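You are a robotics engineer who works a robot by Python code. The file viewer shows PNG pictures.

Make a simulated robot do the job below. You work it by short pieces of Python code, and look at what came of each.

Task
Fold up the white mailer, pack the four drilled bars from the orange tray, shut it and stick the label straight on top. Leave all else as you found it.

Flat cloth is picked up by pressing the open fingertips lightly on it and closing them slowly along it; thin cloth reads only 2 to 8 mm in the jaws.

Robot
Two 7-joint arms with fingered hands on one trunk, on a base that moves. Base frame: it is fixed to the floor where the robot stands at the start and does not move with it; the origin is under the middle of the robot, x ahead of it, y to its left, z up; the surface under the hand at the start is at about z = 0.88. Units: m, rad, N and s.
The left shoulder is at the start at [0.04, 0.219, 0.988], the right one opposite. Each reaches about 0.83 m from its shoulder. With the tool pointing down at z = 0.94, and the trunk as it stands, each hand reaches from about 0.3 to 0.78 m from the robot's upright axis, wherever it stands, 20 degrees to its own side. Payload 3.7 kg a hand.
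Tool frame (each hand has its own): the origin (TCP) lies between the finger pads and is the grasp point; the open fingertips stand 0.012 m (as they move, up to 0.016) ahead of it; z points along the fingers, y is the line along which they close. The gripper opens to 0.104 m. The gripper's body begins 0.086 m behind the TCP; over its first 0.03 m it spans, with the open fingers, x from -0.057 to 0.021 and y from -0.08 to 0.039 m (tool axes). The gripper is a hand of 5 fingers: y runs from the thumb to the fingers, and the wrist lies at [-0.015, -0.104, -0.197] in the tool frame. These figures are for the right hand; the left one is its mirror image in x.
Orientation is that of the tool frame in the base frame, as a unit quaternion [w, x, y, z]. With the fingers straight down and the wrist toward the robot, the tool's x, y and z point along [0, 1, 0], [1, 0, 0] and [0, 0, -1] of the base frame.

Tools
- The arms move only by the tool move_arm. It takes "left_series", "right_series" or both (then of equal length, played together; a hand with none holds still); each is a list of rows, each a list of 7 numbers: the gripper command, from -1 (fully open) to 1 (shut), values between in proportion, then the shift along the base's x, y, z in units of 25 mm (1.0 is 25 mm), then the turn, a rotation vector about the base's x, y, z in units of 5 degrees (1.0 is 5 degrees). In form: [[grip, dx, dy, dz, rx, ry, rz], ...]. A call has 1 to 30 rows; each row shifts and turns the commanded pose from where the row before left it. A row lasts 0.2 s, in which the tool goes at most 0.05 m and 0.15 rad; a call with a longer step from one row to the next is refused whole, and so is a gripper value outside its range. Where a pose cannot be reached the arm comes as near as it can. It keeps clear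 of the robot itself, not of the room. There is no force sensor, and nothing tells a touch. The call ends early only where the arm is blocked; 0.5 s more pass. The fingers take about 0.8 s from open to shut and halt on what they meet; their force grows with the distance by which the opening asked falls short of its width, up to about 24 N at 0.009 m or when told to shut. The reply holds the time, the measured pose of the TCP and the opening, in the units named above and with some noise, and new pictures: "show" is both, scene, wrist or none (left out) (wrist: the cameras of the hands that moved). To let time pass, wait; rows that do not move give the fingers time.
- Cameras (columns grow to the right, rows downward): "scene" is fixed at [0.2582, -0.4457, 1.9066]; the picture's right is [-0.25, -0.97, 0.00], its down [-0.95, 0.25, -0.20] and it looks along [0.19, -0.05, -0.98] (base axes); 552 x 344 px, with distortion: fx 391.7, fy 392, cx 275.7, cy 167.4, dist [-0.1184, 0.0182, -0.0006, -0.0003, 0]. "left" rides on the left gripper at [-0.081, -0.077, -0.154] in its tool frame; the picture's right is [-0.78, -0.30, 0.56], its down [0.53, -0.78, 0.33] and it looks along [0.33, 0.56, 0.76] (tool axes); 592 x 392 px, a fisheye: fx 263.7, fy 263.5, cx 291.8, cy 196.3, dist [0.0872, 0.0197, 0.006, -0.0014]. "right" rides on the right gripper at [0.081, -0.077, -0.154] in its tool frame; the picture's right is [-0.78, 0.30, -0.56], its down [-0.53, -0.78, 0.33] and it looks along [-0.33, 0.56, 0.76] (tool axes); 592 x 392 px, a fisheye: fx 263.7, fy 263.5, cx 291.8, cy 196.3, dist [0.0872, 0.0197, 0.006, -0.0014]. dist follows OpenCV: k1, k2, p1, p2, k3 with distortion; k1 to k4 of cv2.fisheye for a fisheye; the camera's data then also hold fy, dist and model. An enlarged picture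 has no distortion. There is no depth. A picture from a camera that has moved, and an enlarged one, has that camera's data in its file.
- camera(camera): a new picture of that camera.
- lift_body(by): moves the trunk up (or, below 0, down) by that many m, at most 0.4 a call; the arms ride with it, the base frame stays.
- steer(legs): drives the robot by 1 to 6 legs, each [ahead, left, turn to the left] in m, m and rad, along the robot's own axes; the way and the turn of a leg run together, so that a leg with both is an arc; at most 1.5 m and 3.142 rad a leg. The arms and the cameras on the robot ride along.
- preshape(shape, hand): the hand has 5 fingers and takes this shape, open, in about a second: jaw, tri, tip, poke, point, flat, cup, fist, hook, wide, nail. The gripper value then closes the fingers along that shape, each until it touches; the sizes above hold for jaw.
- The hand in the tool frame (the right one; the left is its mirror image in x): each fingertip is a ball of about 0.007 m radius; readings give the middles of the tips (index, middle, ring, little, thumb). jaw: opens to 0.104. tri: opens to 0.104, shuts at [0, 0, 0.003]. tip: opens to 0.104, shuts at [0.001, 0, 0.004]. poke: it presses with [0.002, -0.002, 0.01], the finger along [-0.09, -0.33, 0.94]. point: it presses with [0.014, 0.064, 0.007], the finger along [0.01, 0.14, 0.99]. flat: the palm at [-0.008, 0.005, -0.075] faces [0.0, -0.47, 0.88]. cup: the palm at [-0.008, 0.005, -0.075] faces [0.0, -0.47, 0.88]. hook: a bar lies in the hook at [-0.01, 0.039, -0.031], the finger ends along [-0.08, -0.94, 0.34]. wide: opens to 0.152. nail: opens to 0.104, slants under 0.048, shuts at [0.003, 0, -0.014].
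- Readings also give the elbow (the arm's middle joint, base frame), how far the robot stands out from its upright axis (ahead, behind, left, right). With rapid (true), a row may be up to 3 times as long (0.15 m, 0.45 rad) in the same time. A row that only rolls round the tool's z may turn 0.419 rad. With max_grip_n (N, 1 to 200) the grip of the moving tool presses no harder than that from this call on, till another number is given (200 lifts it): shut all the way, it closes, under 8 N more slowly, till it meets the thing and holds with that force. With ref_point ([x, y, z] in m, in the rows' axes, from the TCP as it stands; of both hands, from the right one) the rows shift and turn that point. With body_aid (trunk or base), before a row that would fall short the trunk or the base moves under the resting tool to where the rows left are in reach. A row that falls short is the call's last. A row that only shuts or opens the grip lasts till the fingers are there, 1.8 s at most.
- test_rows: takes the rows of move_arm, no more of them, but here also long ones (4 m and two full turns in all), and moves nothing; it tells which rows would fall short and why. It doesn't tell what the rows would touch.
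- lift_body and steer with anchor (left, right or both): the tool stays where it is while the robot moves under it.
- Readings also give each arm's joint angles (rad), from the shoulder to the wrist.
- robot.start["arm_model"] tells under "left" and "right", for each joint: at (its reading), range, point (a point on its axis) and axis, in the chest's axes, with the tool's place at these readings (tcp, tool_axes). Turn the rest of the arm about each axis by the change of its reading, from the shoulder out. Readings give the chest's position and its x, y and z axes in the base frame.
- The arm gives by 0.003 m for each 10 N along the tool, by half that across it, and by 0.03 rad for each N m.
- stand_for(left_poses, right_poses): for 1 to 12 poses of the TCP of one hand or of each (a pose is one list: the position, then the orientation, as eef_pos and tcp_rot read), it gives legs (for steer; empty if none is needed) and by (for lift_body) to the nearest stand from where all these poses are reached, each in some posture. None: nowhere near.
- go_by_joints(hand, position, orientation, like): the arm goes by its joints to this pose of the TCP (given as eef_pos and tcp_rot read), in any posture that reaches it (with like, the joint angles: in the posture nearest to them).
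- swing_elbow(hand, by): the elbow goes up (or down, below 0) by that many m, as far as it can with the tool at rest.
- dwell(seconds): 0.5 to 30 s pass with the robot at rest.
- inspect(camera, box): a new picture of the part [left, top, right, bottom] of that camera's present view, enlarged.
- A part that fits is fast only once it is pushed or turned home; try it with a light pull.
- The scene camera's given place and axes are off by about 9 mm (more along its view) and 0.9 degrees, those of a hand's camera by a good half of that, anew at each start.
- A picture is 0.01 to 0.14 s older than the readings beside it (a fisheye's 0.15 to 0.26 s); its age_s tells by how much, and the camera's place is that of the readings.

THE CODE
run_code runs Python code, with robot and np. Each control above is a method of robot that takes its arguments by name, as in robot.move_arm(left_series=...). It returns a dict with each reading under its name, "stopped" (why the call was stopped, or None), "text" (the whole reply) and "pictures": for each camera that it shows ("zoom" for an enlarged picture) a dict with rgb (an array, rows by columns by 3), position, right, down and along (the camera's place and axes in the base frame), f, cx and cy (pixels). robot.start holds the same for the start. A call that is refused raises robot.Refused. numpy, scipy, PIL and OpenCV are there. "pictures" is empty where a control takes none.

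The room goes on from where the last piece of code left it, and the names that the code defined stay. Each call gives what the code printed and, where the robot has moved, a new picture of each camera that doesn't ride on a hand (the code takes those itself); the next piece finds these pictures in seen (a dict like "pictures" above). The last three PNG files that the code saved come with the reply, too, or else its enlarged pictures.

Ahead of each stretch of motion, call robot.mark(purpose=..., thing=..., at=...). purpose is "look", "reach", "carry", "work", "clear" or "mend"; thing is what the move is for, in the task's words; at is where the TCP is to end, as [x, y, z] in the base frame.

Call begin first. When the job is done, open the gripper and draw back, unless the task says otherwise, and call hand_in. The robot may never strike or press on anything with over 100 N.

Request:
begin()

```text
The code runs in /workdir/runs/start0.
clock: 0.0
left_eef_pos: [0.4638, -0.069, 1.102]
left_tcp_rot: [-0.001, 0.707, 0.707, 0.0]
left_finger_gap: 0.1035
left_shape: jaw
left_fingertips: [[-0.0057, 0.0573, 0.0028], [0.0113, 0.0584, 0.004], [0.0276, 0.06, 0.0003], [0.0428, 0.0568, -0.0186], [-0.0007, -0.0591, 0.0022]]
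left_joint angles: [2.251, 0.033, -1.426, 1.227, -1.587, 1.719, -1.946]
left_elbow: [0.2823, 0.21, 1.1902]
right_eef_pos: [0.3656, -0.4201, 1.0554]
right_tcp_rot: [0.0, 0.707, 0.707, -0.001]
right_finger_gap: 0.1035
right_shape: jaw
right_fingertips: [[0.006, 0.0574, 0.0028], [-0.0102, 0.059, 0.0039], [-0.0285, 0.059, 0.0011], [-0.0429, 0.0571, -0.0193], [-0.0002, -0.0584, 0.0022]]
right_joint angles: [0.354, 1.988, 0.234, 1.819, 1.941, -1.401, 0.325]
right_elbow: [0.0122, -0.5057, 1.1224]
trunk travel left (down, up): [-0.225, 0.246]
robot x, y, heading: [-0.0, 0.0002, 0.002]
stands out: [0.54, 0.428, 0.275, 0.582]
chest position: [0.0006, -0.002, 0.9882]
chest axes: [[1.0, 0.0, -0.0004], [0.0, 1.0, 0.0022], [0.0004, -0.0022, 1.0]]
at 0 s; pictures: scene
```

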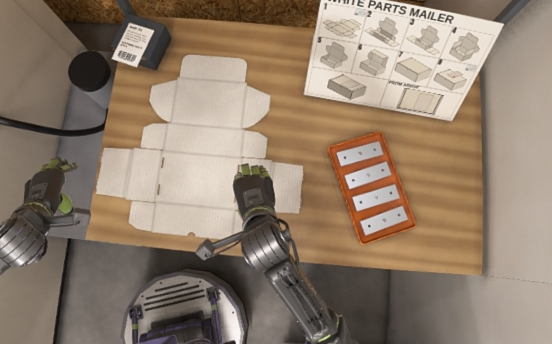

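```python
from PIL import Image
import json
print(robot.start.keys())
print(robot.start['text'])
print(robot.start['arm_model'])
def save(p,name,scale=1):
    im=Image.fromarray(np.asarray(p['rgb']).astype(np.uint8))
    if scale!=1: im=im.resize((int(im.width*scale),int(im.height*scale)),Image.LANCZOS)
    im.save(name)
r=robot.inspect(camera='scene',box=[295,0,515,130])
z=r['pictures']['zoom'];print({k:v for k,v in z.items() if k!='rgb'},z['rgb'].shape)
save(z,'a.png')
r=robot.inspect(camera='scene',box=[85,40,315,250])
z=r['pictures']['zoom'];save(z,'b.png')
r=robot.inspect(camera='scene',box=[95,5,185,85])
z=r['pictures']['zoom'];save(z,'c.png')
```

```text
dict_keys(['stopped', 'text', 'clock', 'left_eef_pos', 'left_tcp_rot', 'left_finger_gap', 'left_shape', 'left_fingertips', 'left_joint angles', 'left_elbow', 'right_eef_pos', 'right_tcp_rot', 'right_finger_gap', 'right_shape', 'right_fingertips', 'right_joint angles', 'right_elbow', 'trunk travel left (down, up)', 'robot x, y, heading', 'stands out', 'chest position', 'chest axes', 'pictures', 'arm_model'])
clock: 0.0
left_eef_pos: [0.4638, -0.069, 1.102]
left_tcp_rot: [-0.001, 0.707, 0.707, 0.0]
left_finger_gap: 0.1035
left_shape: jaw
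left_fingertips: [[-0.0057, 0.0573, 0.0028], [0.0113, 0.0584, 0.004], [0.0276, 0.06, 0.0003], [0.0428, 0.0568, -0.0186], [-0.0007, -0.0591, 0.0022]]
left_joint angles: [2.251, 0.033, -1.426, 1.227, -1.587, 1.719, -1.946]
left_elbow: [0.2823, 0.21, 1.1902]
right_eef_pos: [0.3656, -0.4201, 1.0554]
right_tcp_rot: [0.0, 0.707, 0.707, -0.001]
right_finger_gap: 0.1035
right_shape: jaw
right_fingertips: [[0.006, 0.0574, 0.0028], [-0.0102, 0.059, 0.0039], [-0.0285, 0.059, 0.0011], [-0.0429, 0.0571, -0.0193], [-0.0002, -0.0584, 0.0022]]
right_joint angles: [0.354, 1.988, 0.234, 1.819, 1.941, -1.401, 0.325]
right_elbow: [0.0122, -0.5057, 1.1224]
trunk travel left (down, up): [-0.225, 0.246]
robot x, y, heading: [-0.0, 0.0002, 0.002]
stands out: [0.54, 0.428, 0.275, 0.582]
chest position: [0.0006, -0.002, 0.9882]
chest axes: [[1.0, 0.0, -0.0004], [0.0, 1.0, 0.0022], [0.0004, -0.0022, 1.0]]
{'left': {'at': [2.25078, 0.03386, -1.42576, 1.22679, -1.58738, 1.71915, -1.94674], 'range': [[-1.15192, 2.96706], [-0.40143, 2.56563], [-2.56563, 2.56563], [0.03491, 2.51327], [-2.86234, 2.86234], [-2.00713, 2.00713], [-3.00197, 3.00197]], 'point': [[0.0396, 0.1528, 0.0003], [0.0396, 0.2214, 0.0001], [0.1136, 0.2247, 0.0599], [0.2848, 0.2128, 0.2022], [0.3187, 0.134, 0.245], [0.3587, -0.0489, 0.3126], [0.3918, -0.0491, 0.2687]], 'axis': [[0.0, -1.0, 0.0022], [-0.629, 0.0017, 0.7774], [-0.7769, -0.0353, -0.6286], [0.6262, -0.1462, -0.7658], [-0.2009, 0.9188, -0.3397], [0.7429, 0.369, 0.5586], [-0.6019, 0.0028, 0.7986]], 'slides': [False, False, False, False, False, False, False], 'tcp': [0.4631, -0.0646, 0.1154], 'tool_axes': [[0.0001, 1.0, -0.0035], [1.0, -0.0001, 0.0001], [0.0001, -0.0035, -1.0]]}, 'right': {'at': [0.35413, 1.98863, 0.23405, 1.81846, 1.94098, -1.4008, 0.32515], 'range': [[-1.15192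, 2.96706], [-0.40143, 2.56563], [-2.56563, 2.56563], [0.03491, 2.51327], [-2.86234, 2.86234], [-2.00713, 2.00713], [-3.00197, 3.00197]], 'point': [[0.0396, -0.1484, 0.0009], [0.0396, -0.2169, 0.0011], [0.0262, -0.3038, 0.0375], [0.0117, -0.5047, 0.1332], [0.0925, -0.4923, 0.1831], [0.2613, -0.4293, 0.2679], [0.2944, -0.4295, 0.224]], 'axis': [[0.0, -1.0, 0.0022], [-0.9378, -0.0008, -0.3471], [-0.1408, -0.9131, 0.3825], [-0.5261, 0.3963, 0.7524], [0.8476, 0.3162, 0.426], [0.2548, -0.9469, 0.196], [0.6021, -0.0033, -0.7984]], 'slides': [False, False, False, False, False, False, False], 'tcp': [0.3658, -0.4151, 0.0707], 'tool_axes': [[0.0004, 1.0, -0.0039], [1.0, -0.0004, 0.0004], [0.0004, -0.0039, -1.0]]}}
{'position': array([ 0.2582, -0.4457,  1.9066]), 'right': array([-0.2504, -0.9681,  0.    ]), 'down': array([-0.9488,  0.2454, -0.199 ]), 'along': array([ 0.1926, -0.0498, -0.98  ]), 'f': 910.2, 'cx': -44.9, 'cy': 425.0, 'age_s': 0.106} (347, 552, 3)
at 0 s; pictures: a.png, b.png, c.png
```

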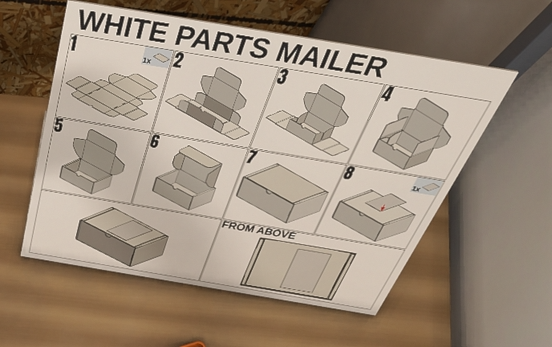

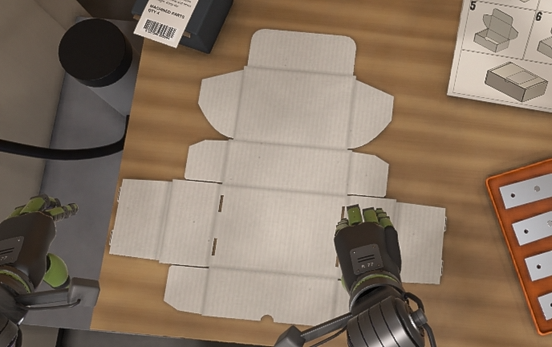

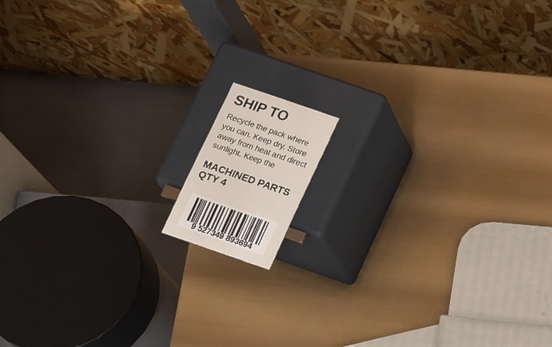

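```python
for n,b in zip('abc',([315,10,405,66],[400,15,490,75],[305,40,395,100])):
    r=robot.inspect(camera='scene',box=b)
    z=r['pictures']['zoom'];save(z,n+'.png',2)
```

```text
at 0 s; pictures: a.png, b.png, c.png
```

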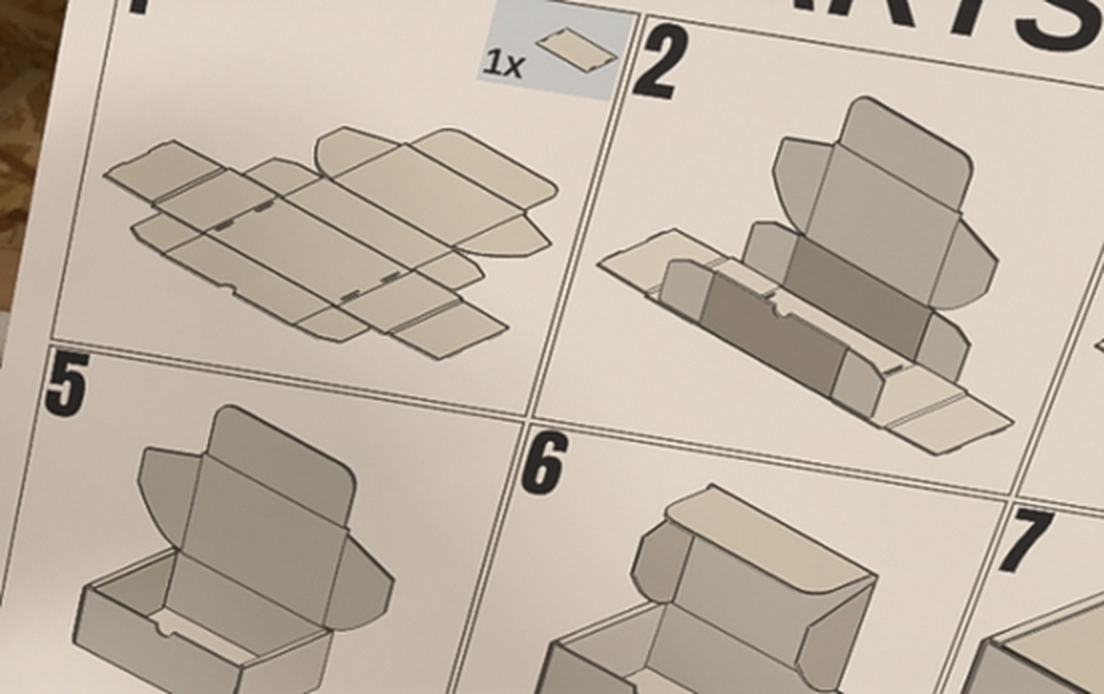

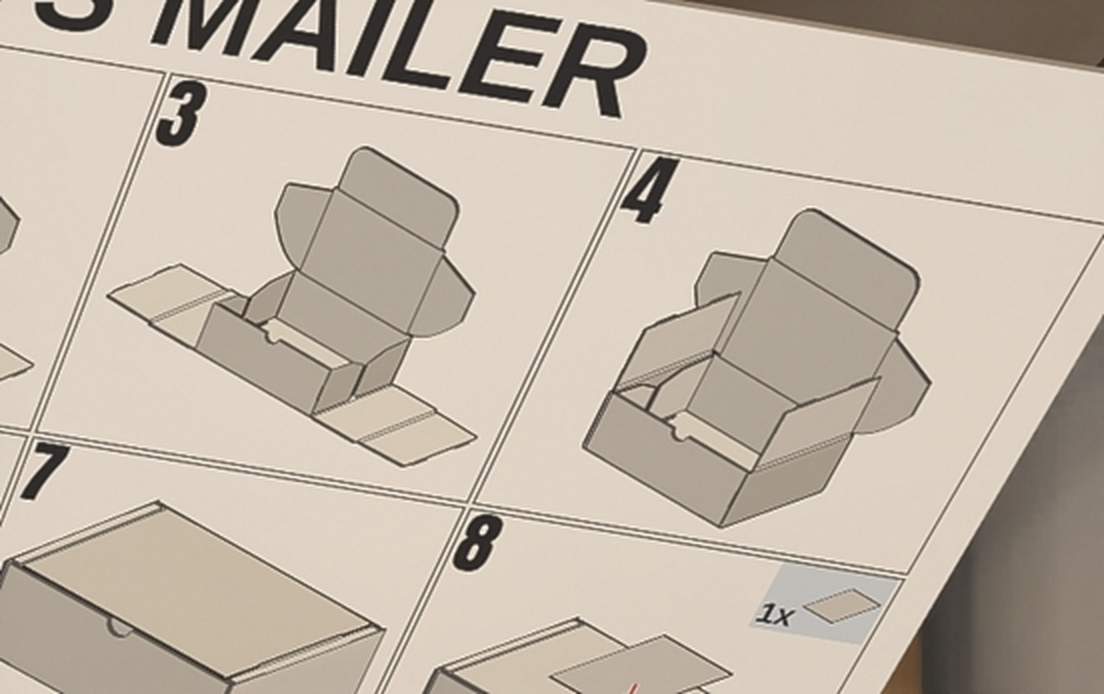

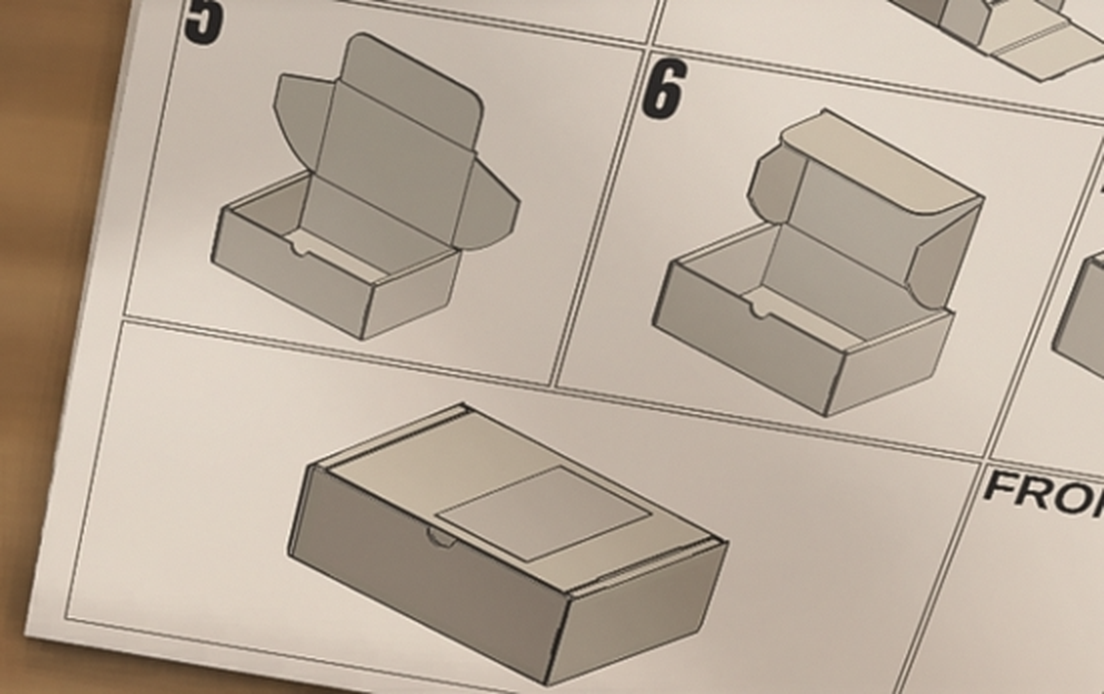

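```python
r=robot.inspect(camera='scene',box=[385,55,485,122]);save(r['pictures']['zoom'],'a.png',2)
r=robot.camera(camera='left');L0=r['pictures']['left'];save(L0,'b.png',2);print({k:v for k,v in L0.items() if k!='rgb'})
r=robot.camera(camera='right');R0=r['pictures']['right'];save(R0,'c.png',2);print({k:v for k,v in R0.items() if k!='rgb'})
S0=robot.start['pictures']['scene'];print({k:v for k,v in S0.items() if k!='rgb'})
```

```text
{'position': array([ 0.388 , -0.1524,  1.2553]), 'right': array([-0.2986, -0.7746, -0.5575]), 'down': array([-0.7764,  0.5369, -0.3301]), 'along': array([ 0.555 ,  0.3343, -0.7618]), 'f': 263.7, 'cx': 291.8, 'cy': 196.3, 'fy': 263.5, 'dist': array([ 0.0872,  0.0197,  0.006 , -0.0014]), 'model': 'fisheye', 'age_s': 0.212}
{'position': array([ 0.2913, -0.3378,  1.2094]), 'right': array([ 0.2956, -0.7769,  0.556 ]), 'down': array([-0.777 , -0.5341, -0.3332]), 'along': array([ 0.5558, -0.3335, -0.7616]), 'f': 263.7, 'cx': 291.8, 'cy': 196.3, 'fy': 263.5, 'dist': array([ 0.0872,  0.0197,  0.006 , -0.0014]), 'model': 'fisheye', 'age_s': 0.188}
{'position': array([ 0.2582, -0.4457,  1.9066]), 'right': array([-0.2504, -0.9681,  0.    ]), 'down': array([-0.9488,  0.2454, -0.199 ]), 'along': array([ 0.1926, -0.0498, -0.98  ]), 'f': 391.7, 'cx': 275.7, 'cy': 167.4, 'fy': 392.0, 'dist': array([-0.1184,  0.0182, -0.0006, -0.0003,  0.    ]), 'model': 'radial', 'age_s': 0.106}
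at 0 s; pictures: a.png, b.png, c.png
```

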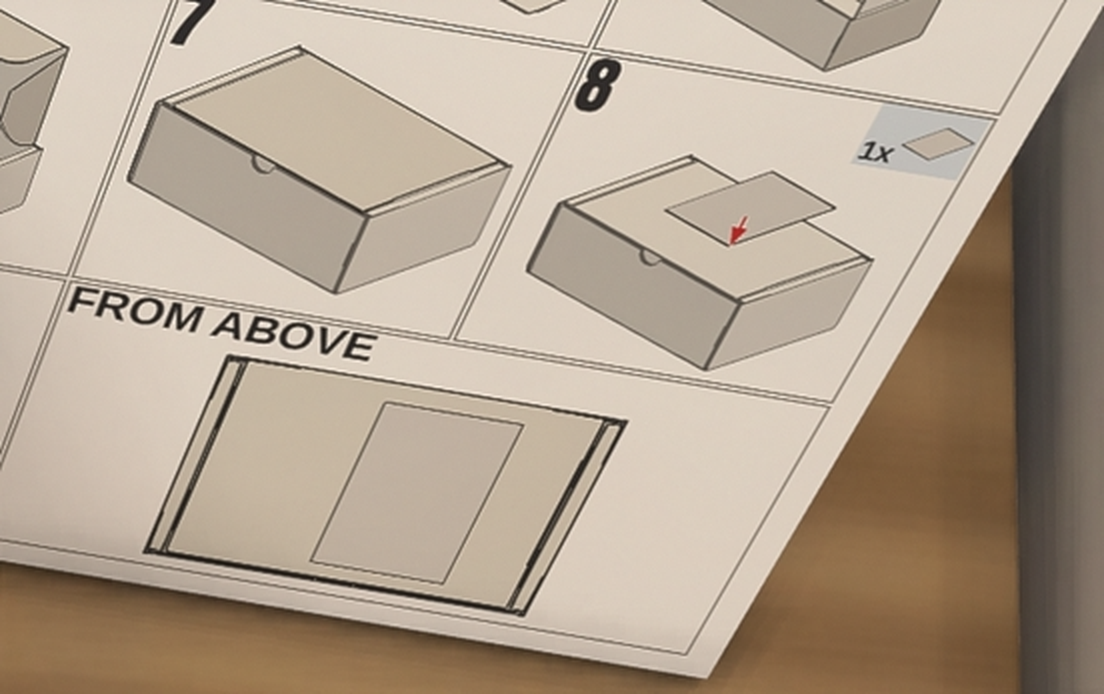

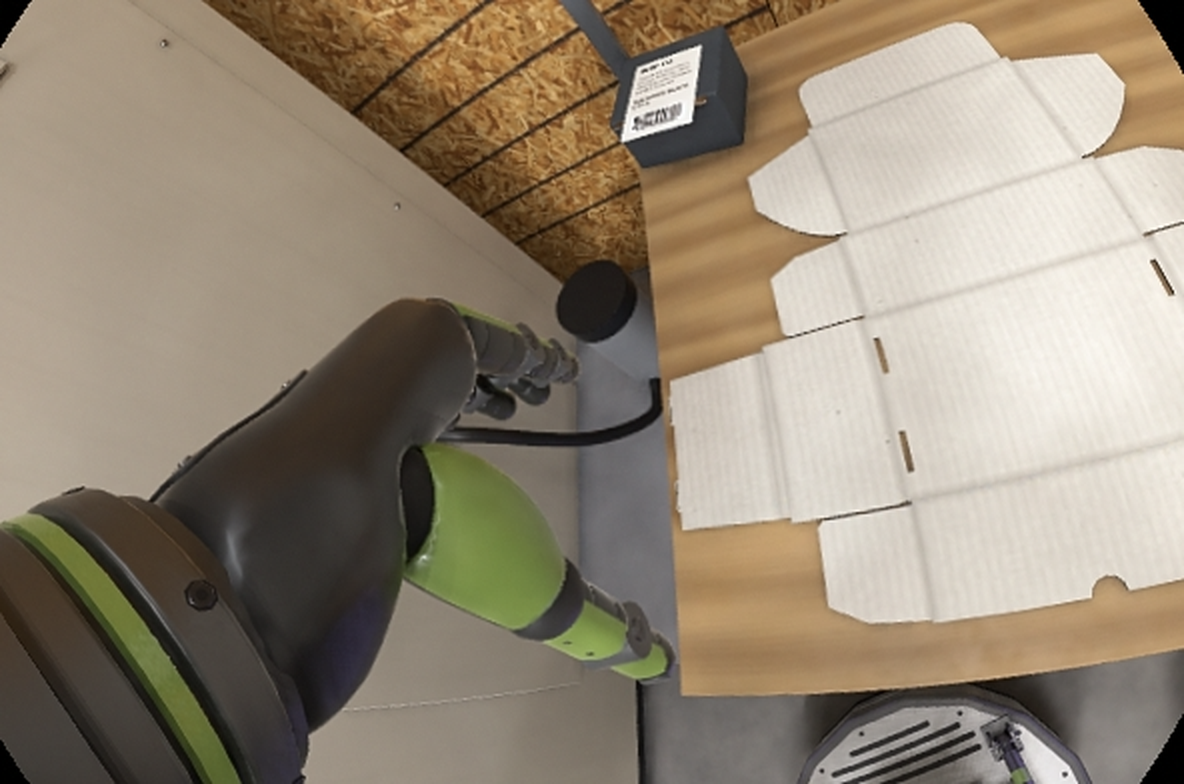

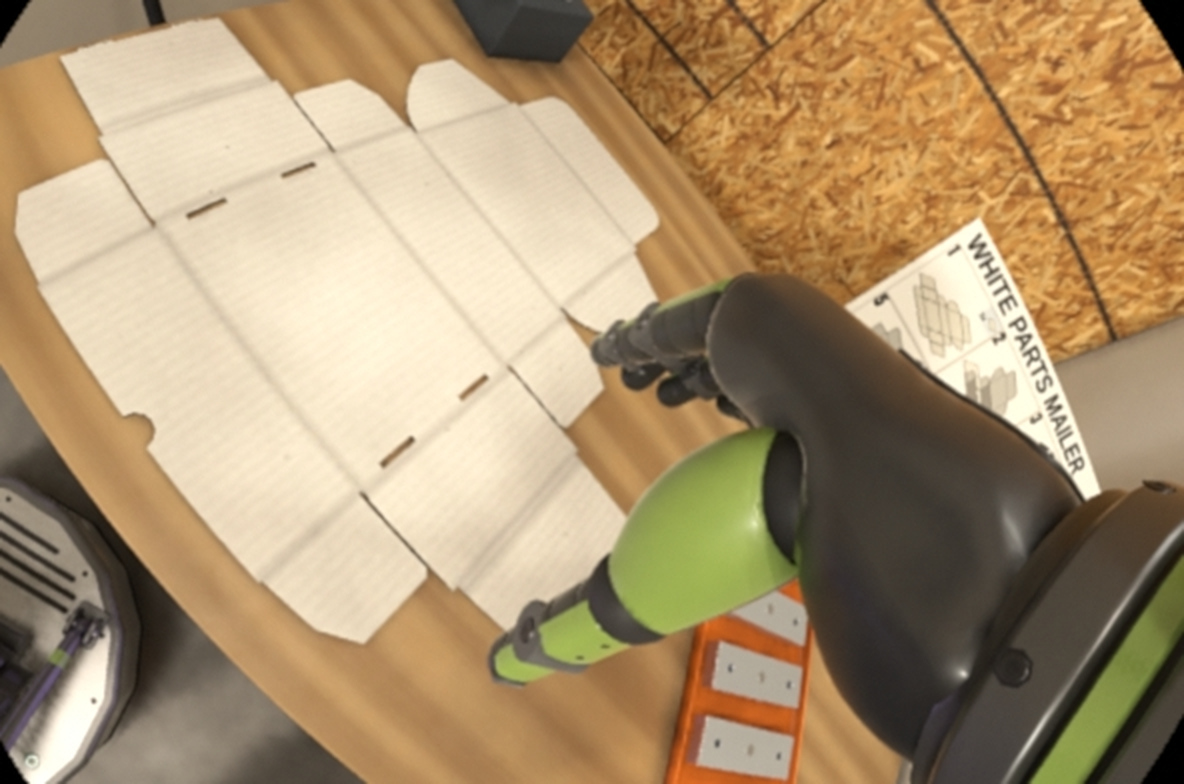

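```python
import cv2
from scipy.spatial.transform import Rotation as Rot
from PIL import ImageDraw
def proj(p,P):
    P=np.atleast_2d(np.asarray(P,float))
    d=P-p['position']
    x=d@p['right'];y=d@p['down'];z=d@p['along']
    f=p['f'];fy=p.get('fy',f)
    m=p.get('model')
    if m=='fisheye':
        r=np.hypot(x,y);th=np.arctan2(r,z);k=p['dist']
        td=th*(1+k[0]*th**2+k[1]*th**4+k[2]*th**6+k[3]*th**8)
        s=td/np.maximum(r,1e-12)
        u=x*s;v=y*s
    else:
        z=np.maximum(z,1e-6)
        u=x/z;v=y/z
        if m=='radial':
            k1,k2,p1,p2,k3=p['dist'];r2=u*u+v*v
            c=1+k1*r2+k2*r2**2+k3*r2**3
            u,v=u*c+2*p1*u*v+p2*(r2+2*u*u), v*c+p1*(r2+2*v*v)+2*p2*u*v
    return np.stack([f*u+p['cx'],fy*v+p['cy']],-1)
def ray(p,uv):
    uv=np.asarray(uv,float).reshape(-1,1,2)
    f=p['f'];fy=p.get('fy',f)
    K=np.array([[f,0,p['cx']],[0,fy,p['cy']],[0,0,1.]])
    m=p.get('model')
    a=((uv[:,0]-[p['cx'],p['cy']])/[f,fy])
    if m=='fisheye':
        td=np.hypot(*a.T);k=p['dist'];th=td.copy()
        for _ in range(30):
            g=th*(1+k[0]*th**2+k[1]*th**4+k[2]*th**6+k[3]*th**8)-td
            dg=1+3*k[0]*th**2+5*k[1]*th**4+7*k[2]*th**6+9*k[3]*th**8
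            th-=g/dg
        v=np.c_[a/np.maximum(td,1e-12)[:,None]*np.sin(th)[:,None],np.cos(th)]
    else:
        if m=='radial': a=cv2.undistortPoints(uv,K,np.asarray(p['dist'],float))[:,0]
        v=np.c_[a,np.ones(len(a))]
    d=v@np.array([p['right'],p['down'],p['along']])
    return d/np.linalg.norm(d,axis=1,keepdims=True)
def onz(p,uv,z):
    d=ray(p,uv);t=(z-p['position'][2])/d[:,2]
    return p['position']+d*t[:,None]
def tri(obs):
    A=np.zeros((3,3));b=np.zeros(3);ds=[]
    for p,uv in obs:
        d=ray(p,uv)[0];M=np.eye(3)-np.outer(d,d);A+=M;b+=M@p['position'];ds.append((M,p['position']))
    X=np.linalg.solve(A,b)
    return X,[np.linalg.norm(M@(X-o)) for M,o in ds]
def ortho(p,z,xr,yr,res=0.001,grid=0.05):
    xs=np.arange(xr[1],xr[0],-res);ys=np.arange(yr[1],yr[0],-res)
    X,Y=np.meshgrid(xs,ys,indexing='ij')
    uv=proj(p,np.c_[X.ravel(),Y.ravel(),np.full(X.size,z)]).reshape(*X.shape,2).astype(np.float32)
    im=cv2.remap(np.asarray(p['rgb']).astype(np.uint8),uv[...,0],uv[...,1],cv2.INTER_CUBIC)
    im=Image.fromarray(im);d=ImageDraw.Draw(im,'RGBA')
    if grid:
        for x in np.arange(np.ceil(xr[0]/grid)*grid,xr[1],grid):
            d.line([0,(xr[1]-x)/res,im.width,(xr[1]-x)/res],fill=(0,0,255,70));d.text((0,(xr[1]-x)/res),'%.2f'%x,fill=(255,0,0,255))
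        for y in np.arange(np.ceil(yr[0]/grid)*grid,yr[1],grid):
            d.line([(yr[1]-y)/res,0,(yr[1]-y)/res,im.height],fill=(0,0,255,70));d.text(((yr[1]-y)/res,0),'%.2f'%y,fill=(255,0,0,255))
    return im
np.set_printoptions(precision=4,suppress=True,linewidth=160)
pts={'slotL_far':((881,355),(298,169)),'slotL_near':((907,451),(207,208)),'slotR_far':((1162,277),(474,388)),'notch':((1110,576),(152,427)),'FLcorner':((912,503),(156,225)),'Lwing_far':((671,381),(219,19)),'Lwing_near':((683,529),(62,57))}
for k,(a,b) in pts.items():
    print(k,tri([(L0,(np.array(a)+.5)/2-.5),(R0,(np.array(b)+.5)/2-.5)]))
ortho(S0,0.88,(0.1,0.95),(-1.05,0.15),0.001).save('a.png')
ortho(L0,0.88,(0.15,0.85),(-0.65,0.1),0.0007).save('b.png')
ortho(R0,0.88,(0.15,0.85),(-0.65,0.1),0.0007).save('c.png')
```

```text
slotL_far (array([ 0.5278, -0.2109,  0.9102]), [np.float64(0.0008859300146142567), np.float64(0.0008859300146142674)])
slotL_near (array([ 0.4641, -0.1887,  0.9091]), [np.float64(4.648232497311374e-05), np.float64(4.648232497309086e-05)])
slotR_far (array([ 0.4682, -0.3954,  0.8976]), [np.float64(0.0015267038729892479), np.float64(0.0015267038729891889)])
notch (array([ 0.3413, -0.2492,  0.8996]), [np.float64(0.001819421640208147), np.float64(0.001819421640208299)])
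FLcorner (array([ 0.4351, -0.1744,  0.909 ]), [np.float64(0.0001802925668486825), np.float64(0.00018029256684872893)])
Lwing_far (array([ 0.5974, -0.0758,  0.9182]), [np.float64(0.0009443368586917651), np.float64(0.0009443368586918317)])
Lwing_near (array([ 0.4909, -0.0361,  0.9164]), [np.float64(0.0007601932167508575), np.float64(0.0007601932167508018)])
at 0 s; pictures: a.png, b.png, c.png
```

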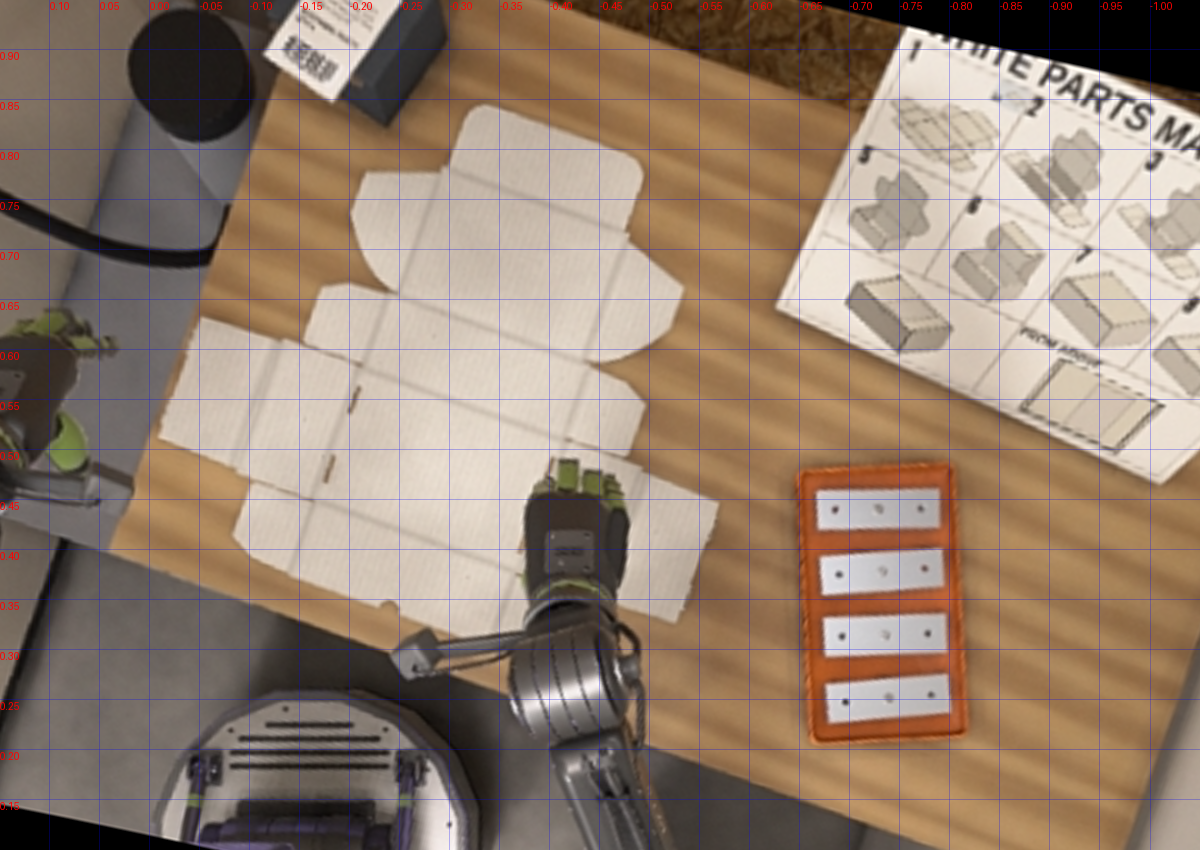

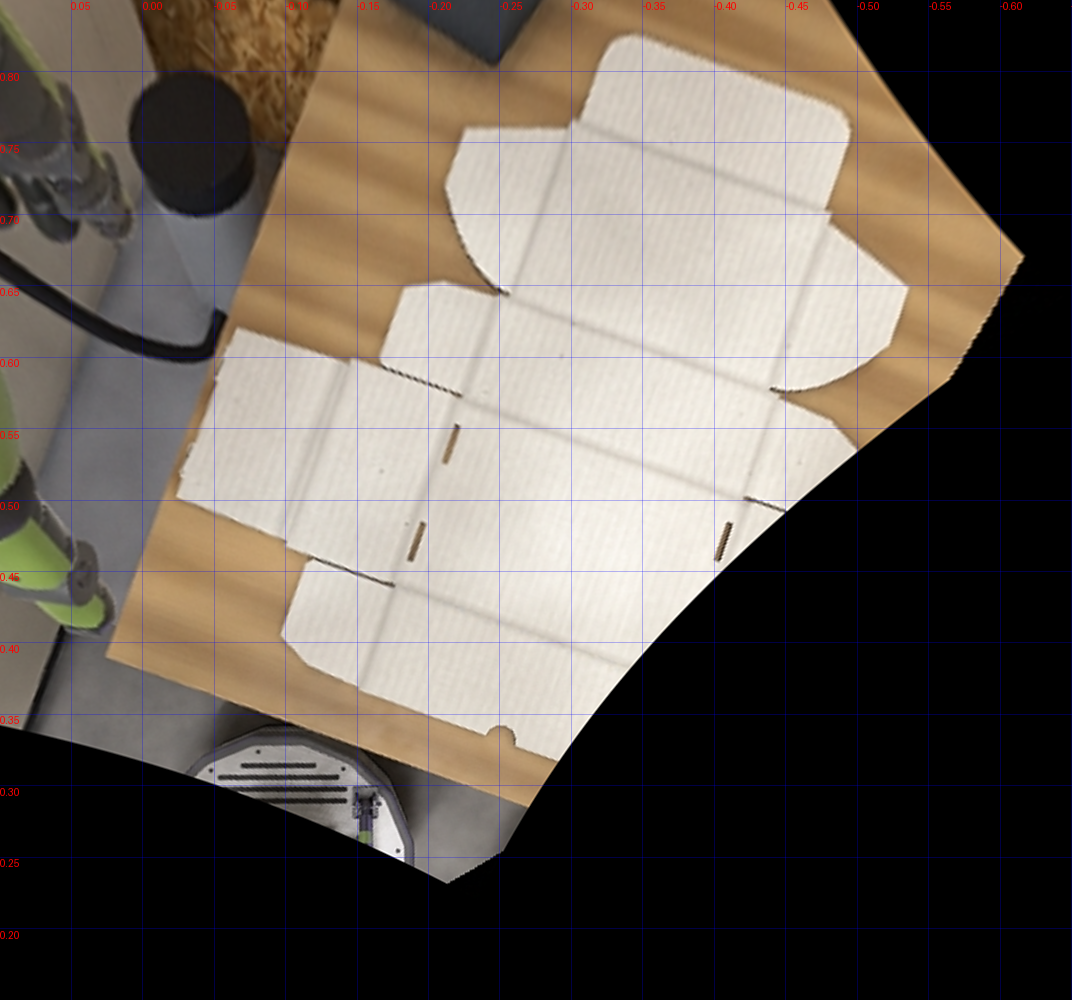

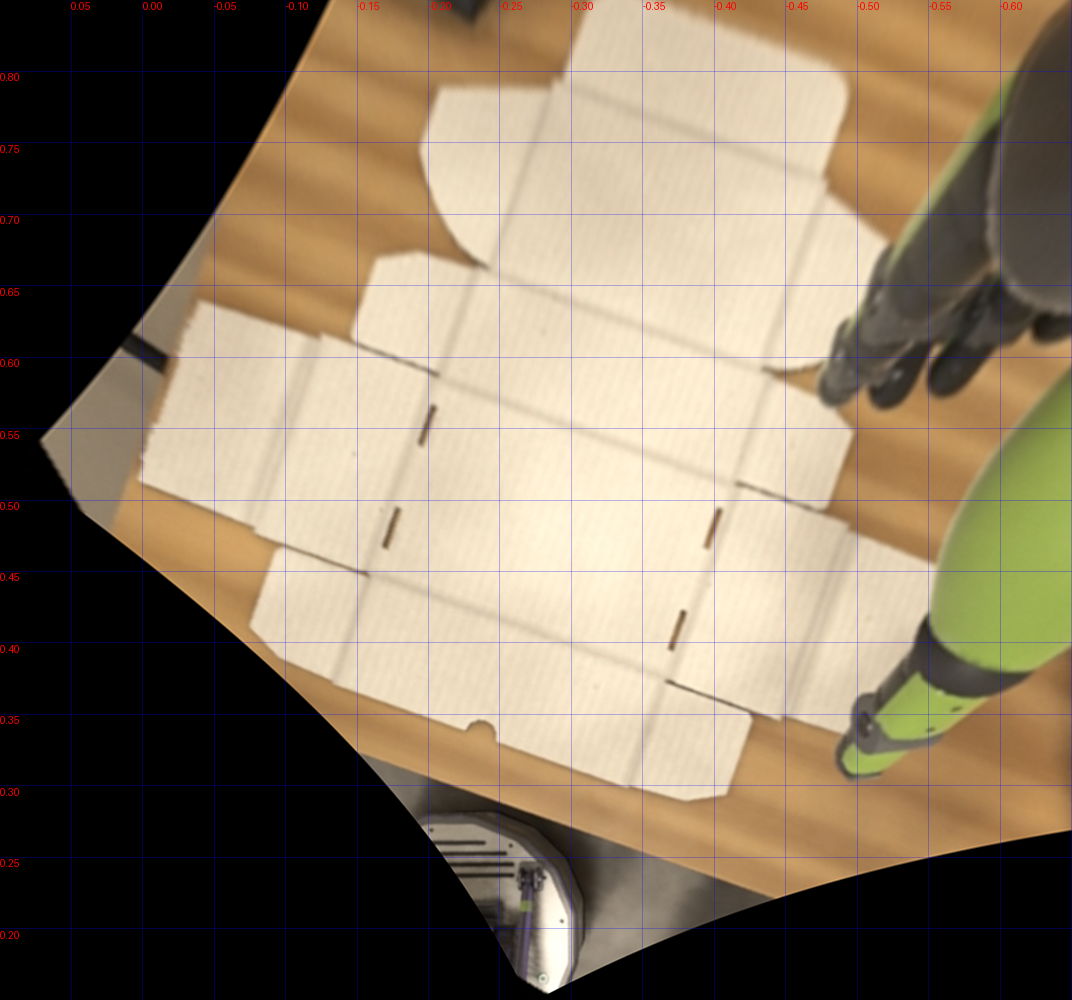

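```python
r=robot.inspect(camera='left',box=[325,160,475,280]);save(r['pictures']['zoom'],'a.png',2)
r=robot.inspect(camera='right',box=[100,200,250,330]);save(r['pictures']['zoom'],'b.png',2)
r=robot.inspect(camera='right',box=[130,0,350,150]);save(r['pictures']['zoom'],'c.png',2)
print({k:v for k,v in r['pictures']['zoom'].items() if k!='rgb'})
```

```text
{'position': array([ 0.2913, -0.3378,  1.2094]), 'right': array([ 0.2956, -0.7769,  0.556 ]), 'down': array([-0.777 , -0.5341, -0.3332]), 'along': array([ 0.5558, -0.3335, -0.7616]), 'f': 567.5, 'cx': 445.5, 'cy': 617.0, 'age_s': 0.188}
at 0 s; pictures: a.png, b.png, c.png
```

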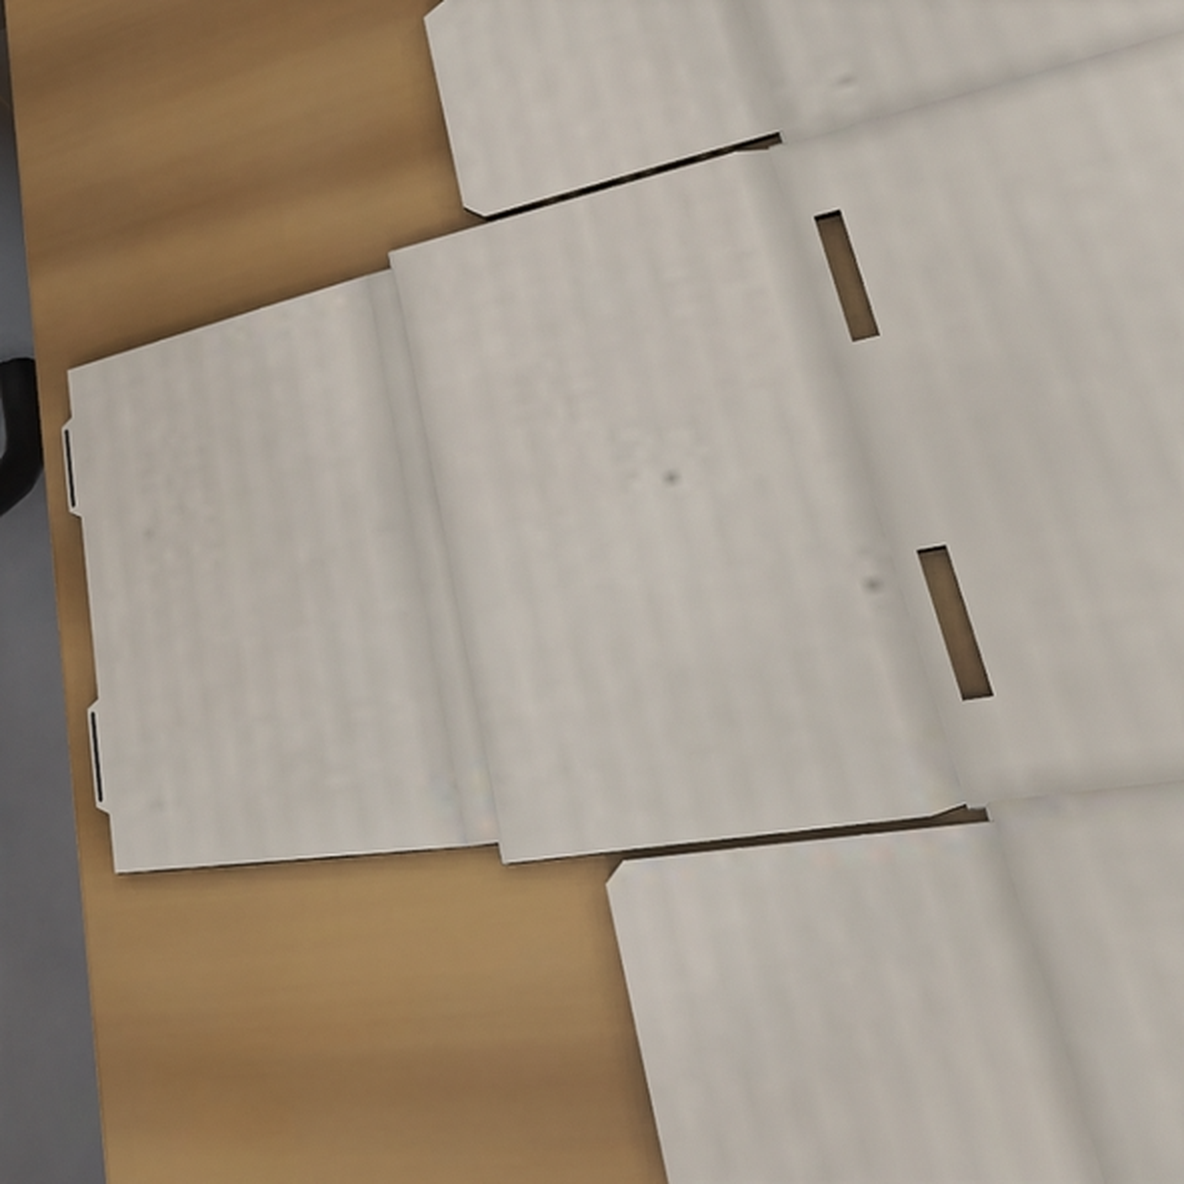

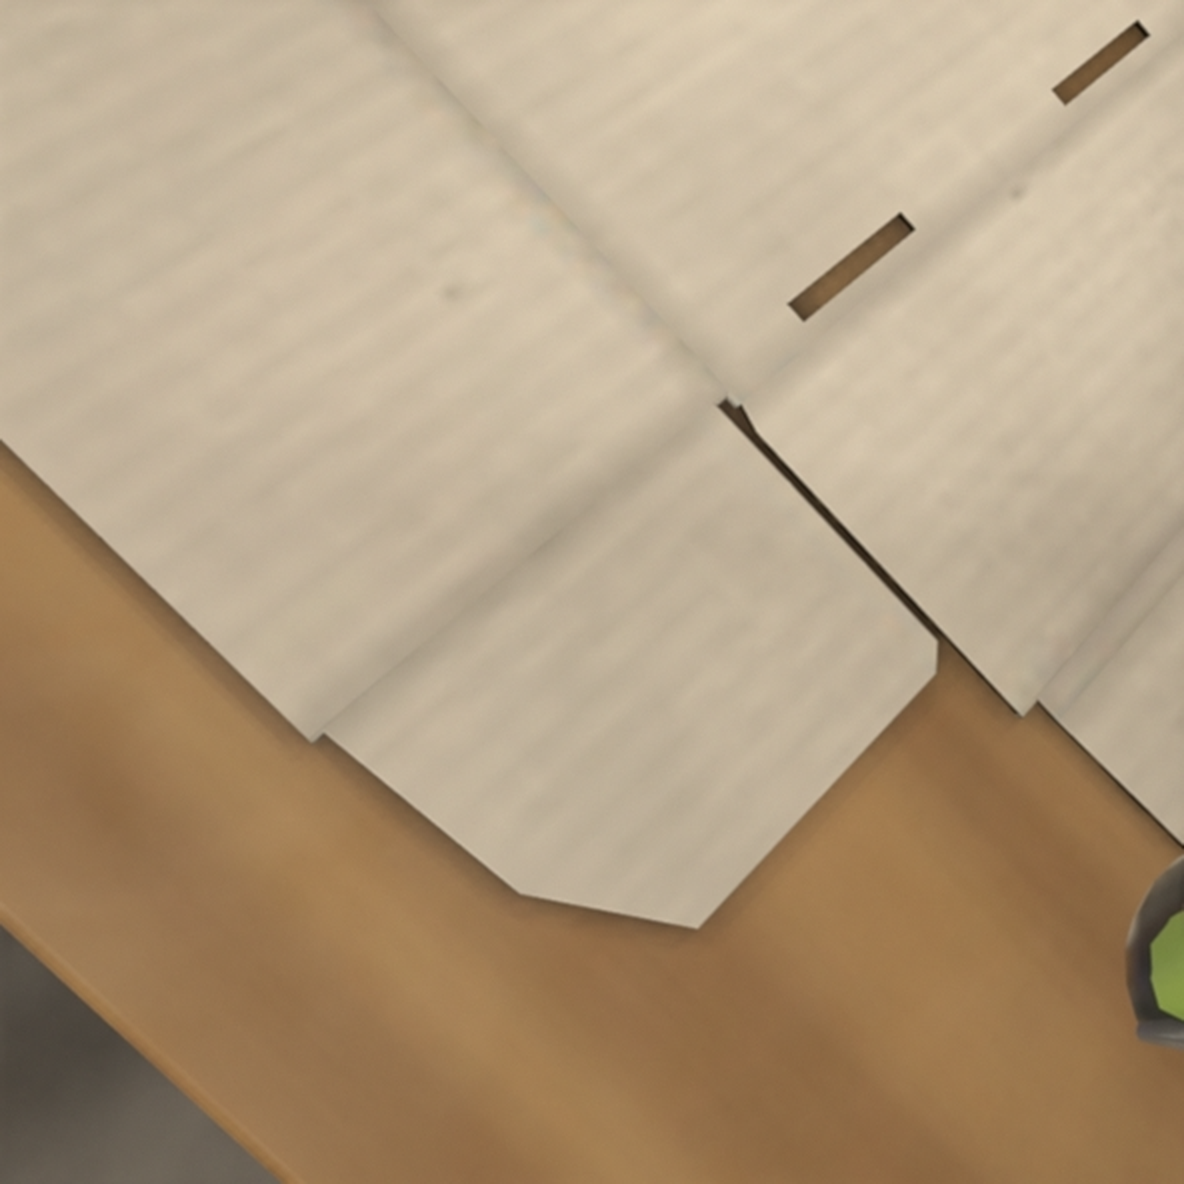

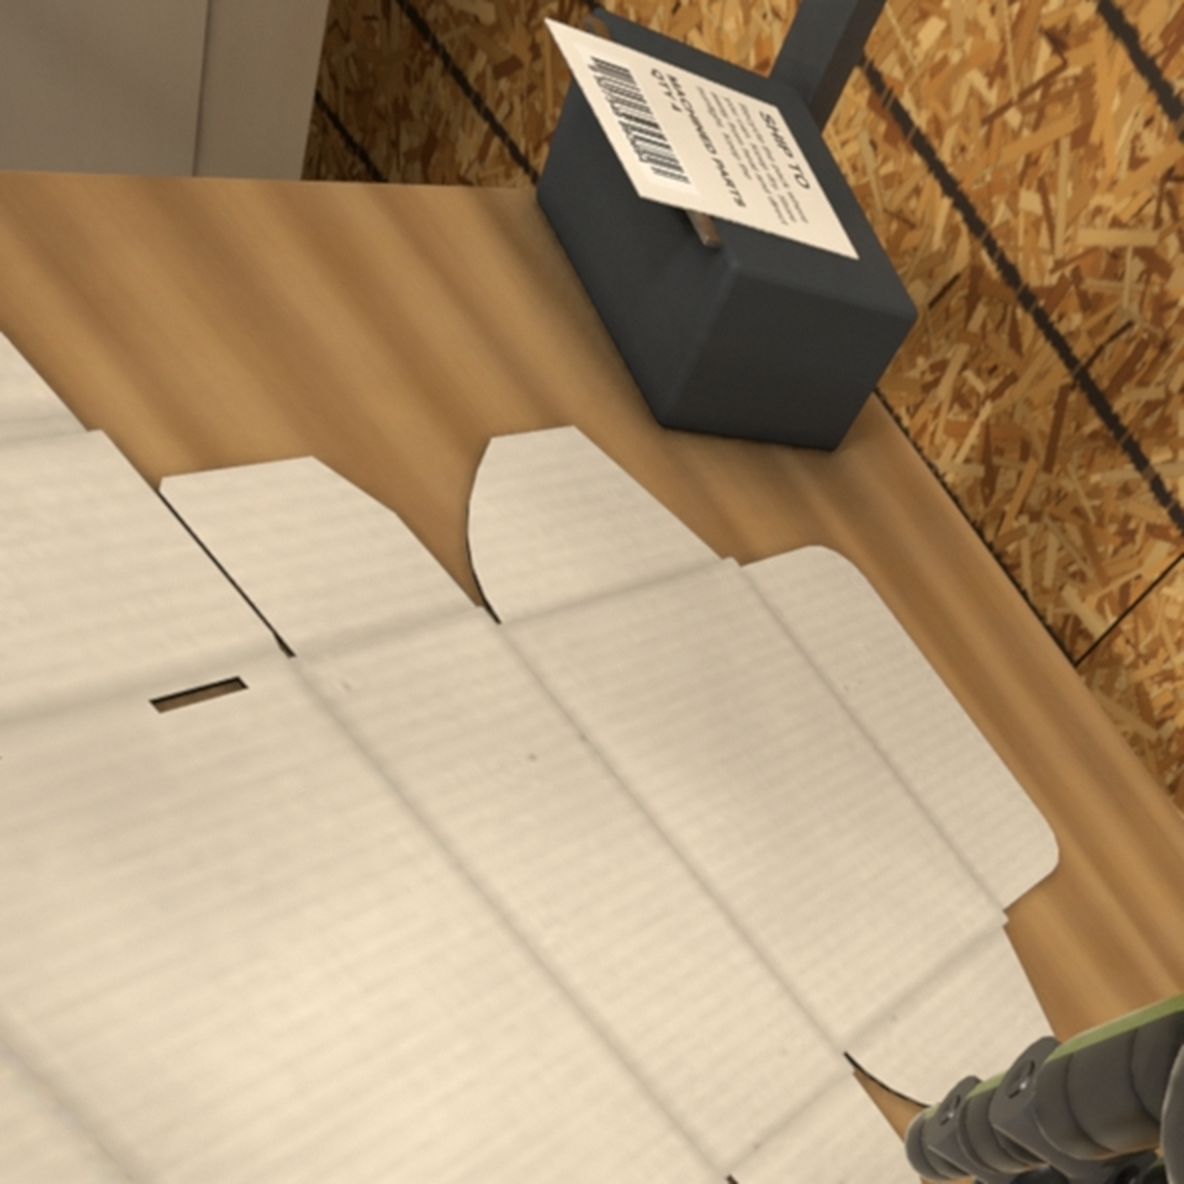

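```python
def zooms(cam,boxes):
    out=[]
    for b in boxes:
        try:
            out.append(robot.inspect(camera=cam,box=[int(v) for v in b])['pictures']['zoom'])
        except Exception as e: print(b,e)
    return out
def mosaic(ps,org,ang,z,ur,vr,res=0.0005):
    eu=np.array([np.cos(ang),np.sin(ang),0]);ev=np.array([-np.sin(ang),np.cos(ang),0])
    us=np.arange(ur[1],ur[0],-res);vs=np.arange(vr[1],vr[0],-res)
    U,V=np.meshgrid(us,vs,indexing='ij')
    P=np.array([org[0],org[1],z])+U.reshape(-1,1)*eu+V.reshape(-1,1)*ev
    out=np.zeros((*U.shape,3),np.uint8);best=np.zeros(U.shape)
    for p in ps:
        uv=proj(p,P).reshape(*U.shape,2).astype(np.float32)
        h,w=p['rgb'].shape[:2]
        sc=np.minimum(np.minimum(uv[...,0],w-1-uv[...,0]),np.minimum(uv[...,1],h-1-uv[...,1]))
        im=cv2.remap(np.asarray(p['rgb']).astype(np.uint8),uv[...,0],uv[...,1],cv2.INTER_CUBIC)
        m=sc>best;out[m]=im[m];best[m]=sc[m]
    return out
def gridded(im,ur,vr,res,grid=0.05):
    im=Image.fromarray(im);d=ImageDraw.Draw(im,'RGBA')
    for x in np.arange(np.ceil(ur[0]/grid)*grid,ur[1],grid):
        d.line([0,(ur[1]-x)/res,im.width,(ur[1]-x)/res],fill=(0,0,255,60));d.text((0,(ur[1]-x)/res),'%.2f'%x,fill=(255,0,0,255))
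    for y in np.arange(np.ceil(vr[0]/grid)*grid,vr[1],grid):
        d.line([(vr[1]-y)/res,0,(vr[1]-y)/res,im.height],fill=(0,0,255,60));d.text(((vr[1]-y)/res,0),'%.2f'%y,fill=(255,0,0,255))
    return im
ZS=zooms('scene',[[x,y,x+110,y+69] for x in (85,160,235) for y in (40,90,140,185)])
ZL=zooms('left',[[x,y,x+130,y+130] for x in (320,395,462) for y in (0,100,200)])
ZR=zooms('right',[[x,y,x+130,y+130] for x in (0,105,210) for y in (0,100,200)])
ang0=np.radians(-19);org0=(0.475,-0.285)
UR=(-0.2,0.4);VR=(-0.3,0.3)
MS,ML,MR=[mosaic(Z,org0,ang0,0.89,UR,VR) for Z in (ZS,ZL,ZR)]
for n,m in zip('abc',(MS,ML,MR)): gridded(m,UR,VR,0.0005).save(n+'.png')
```

```text
at 0 s; pictures: a.png, b.png, c.png
```

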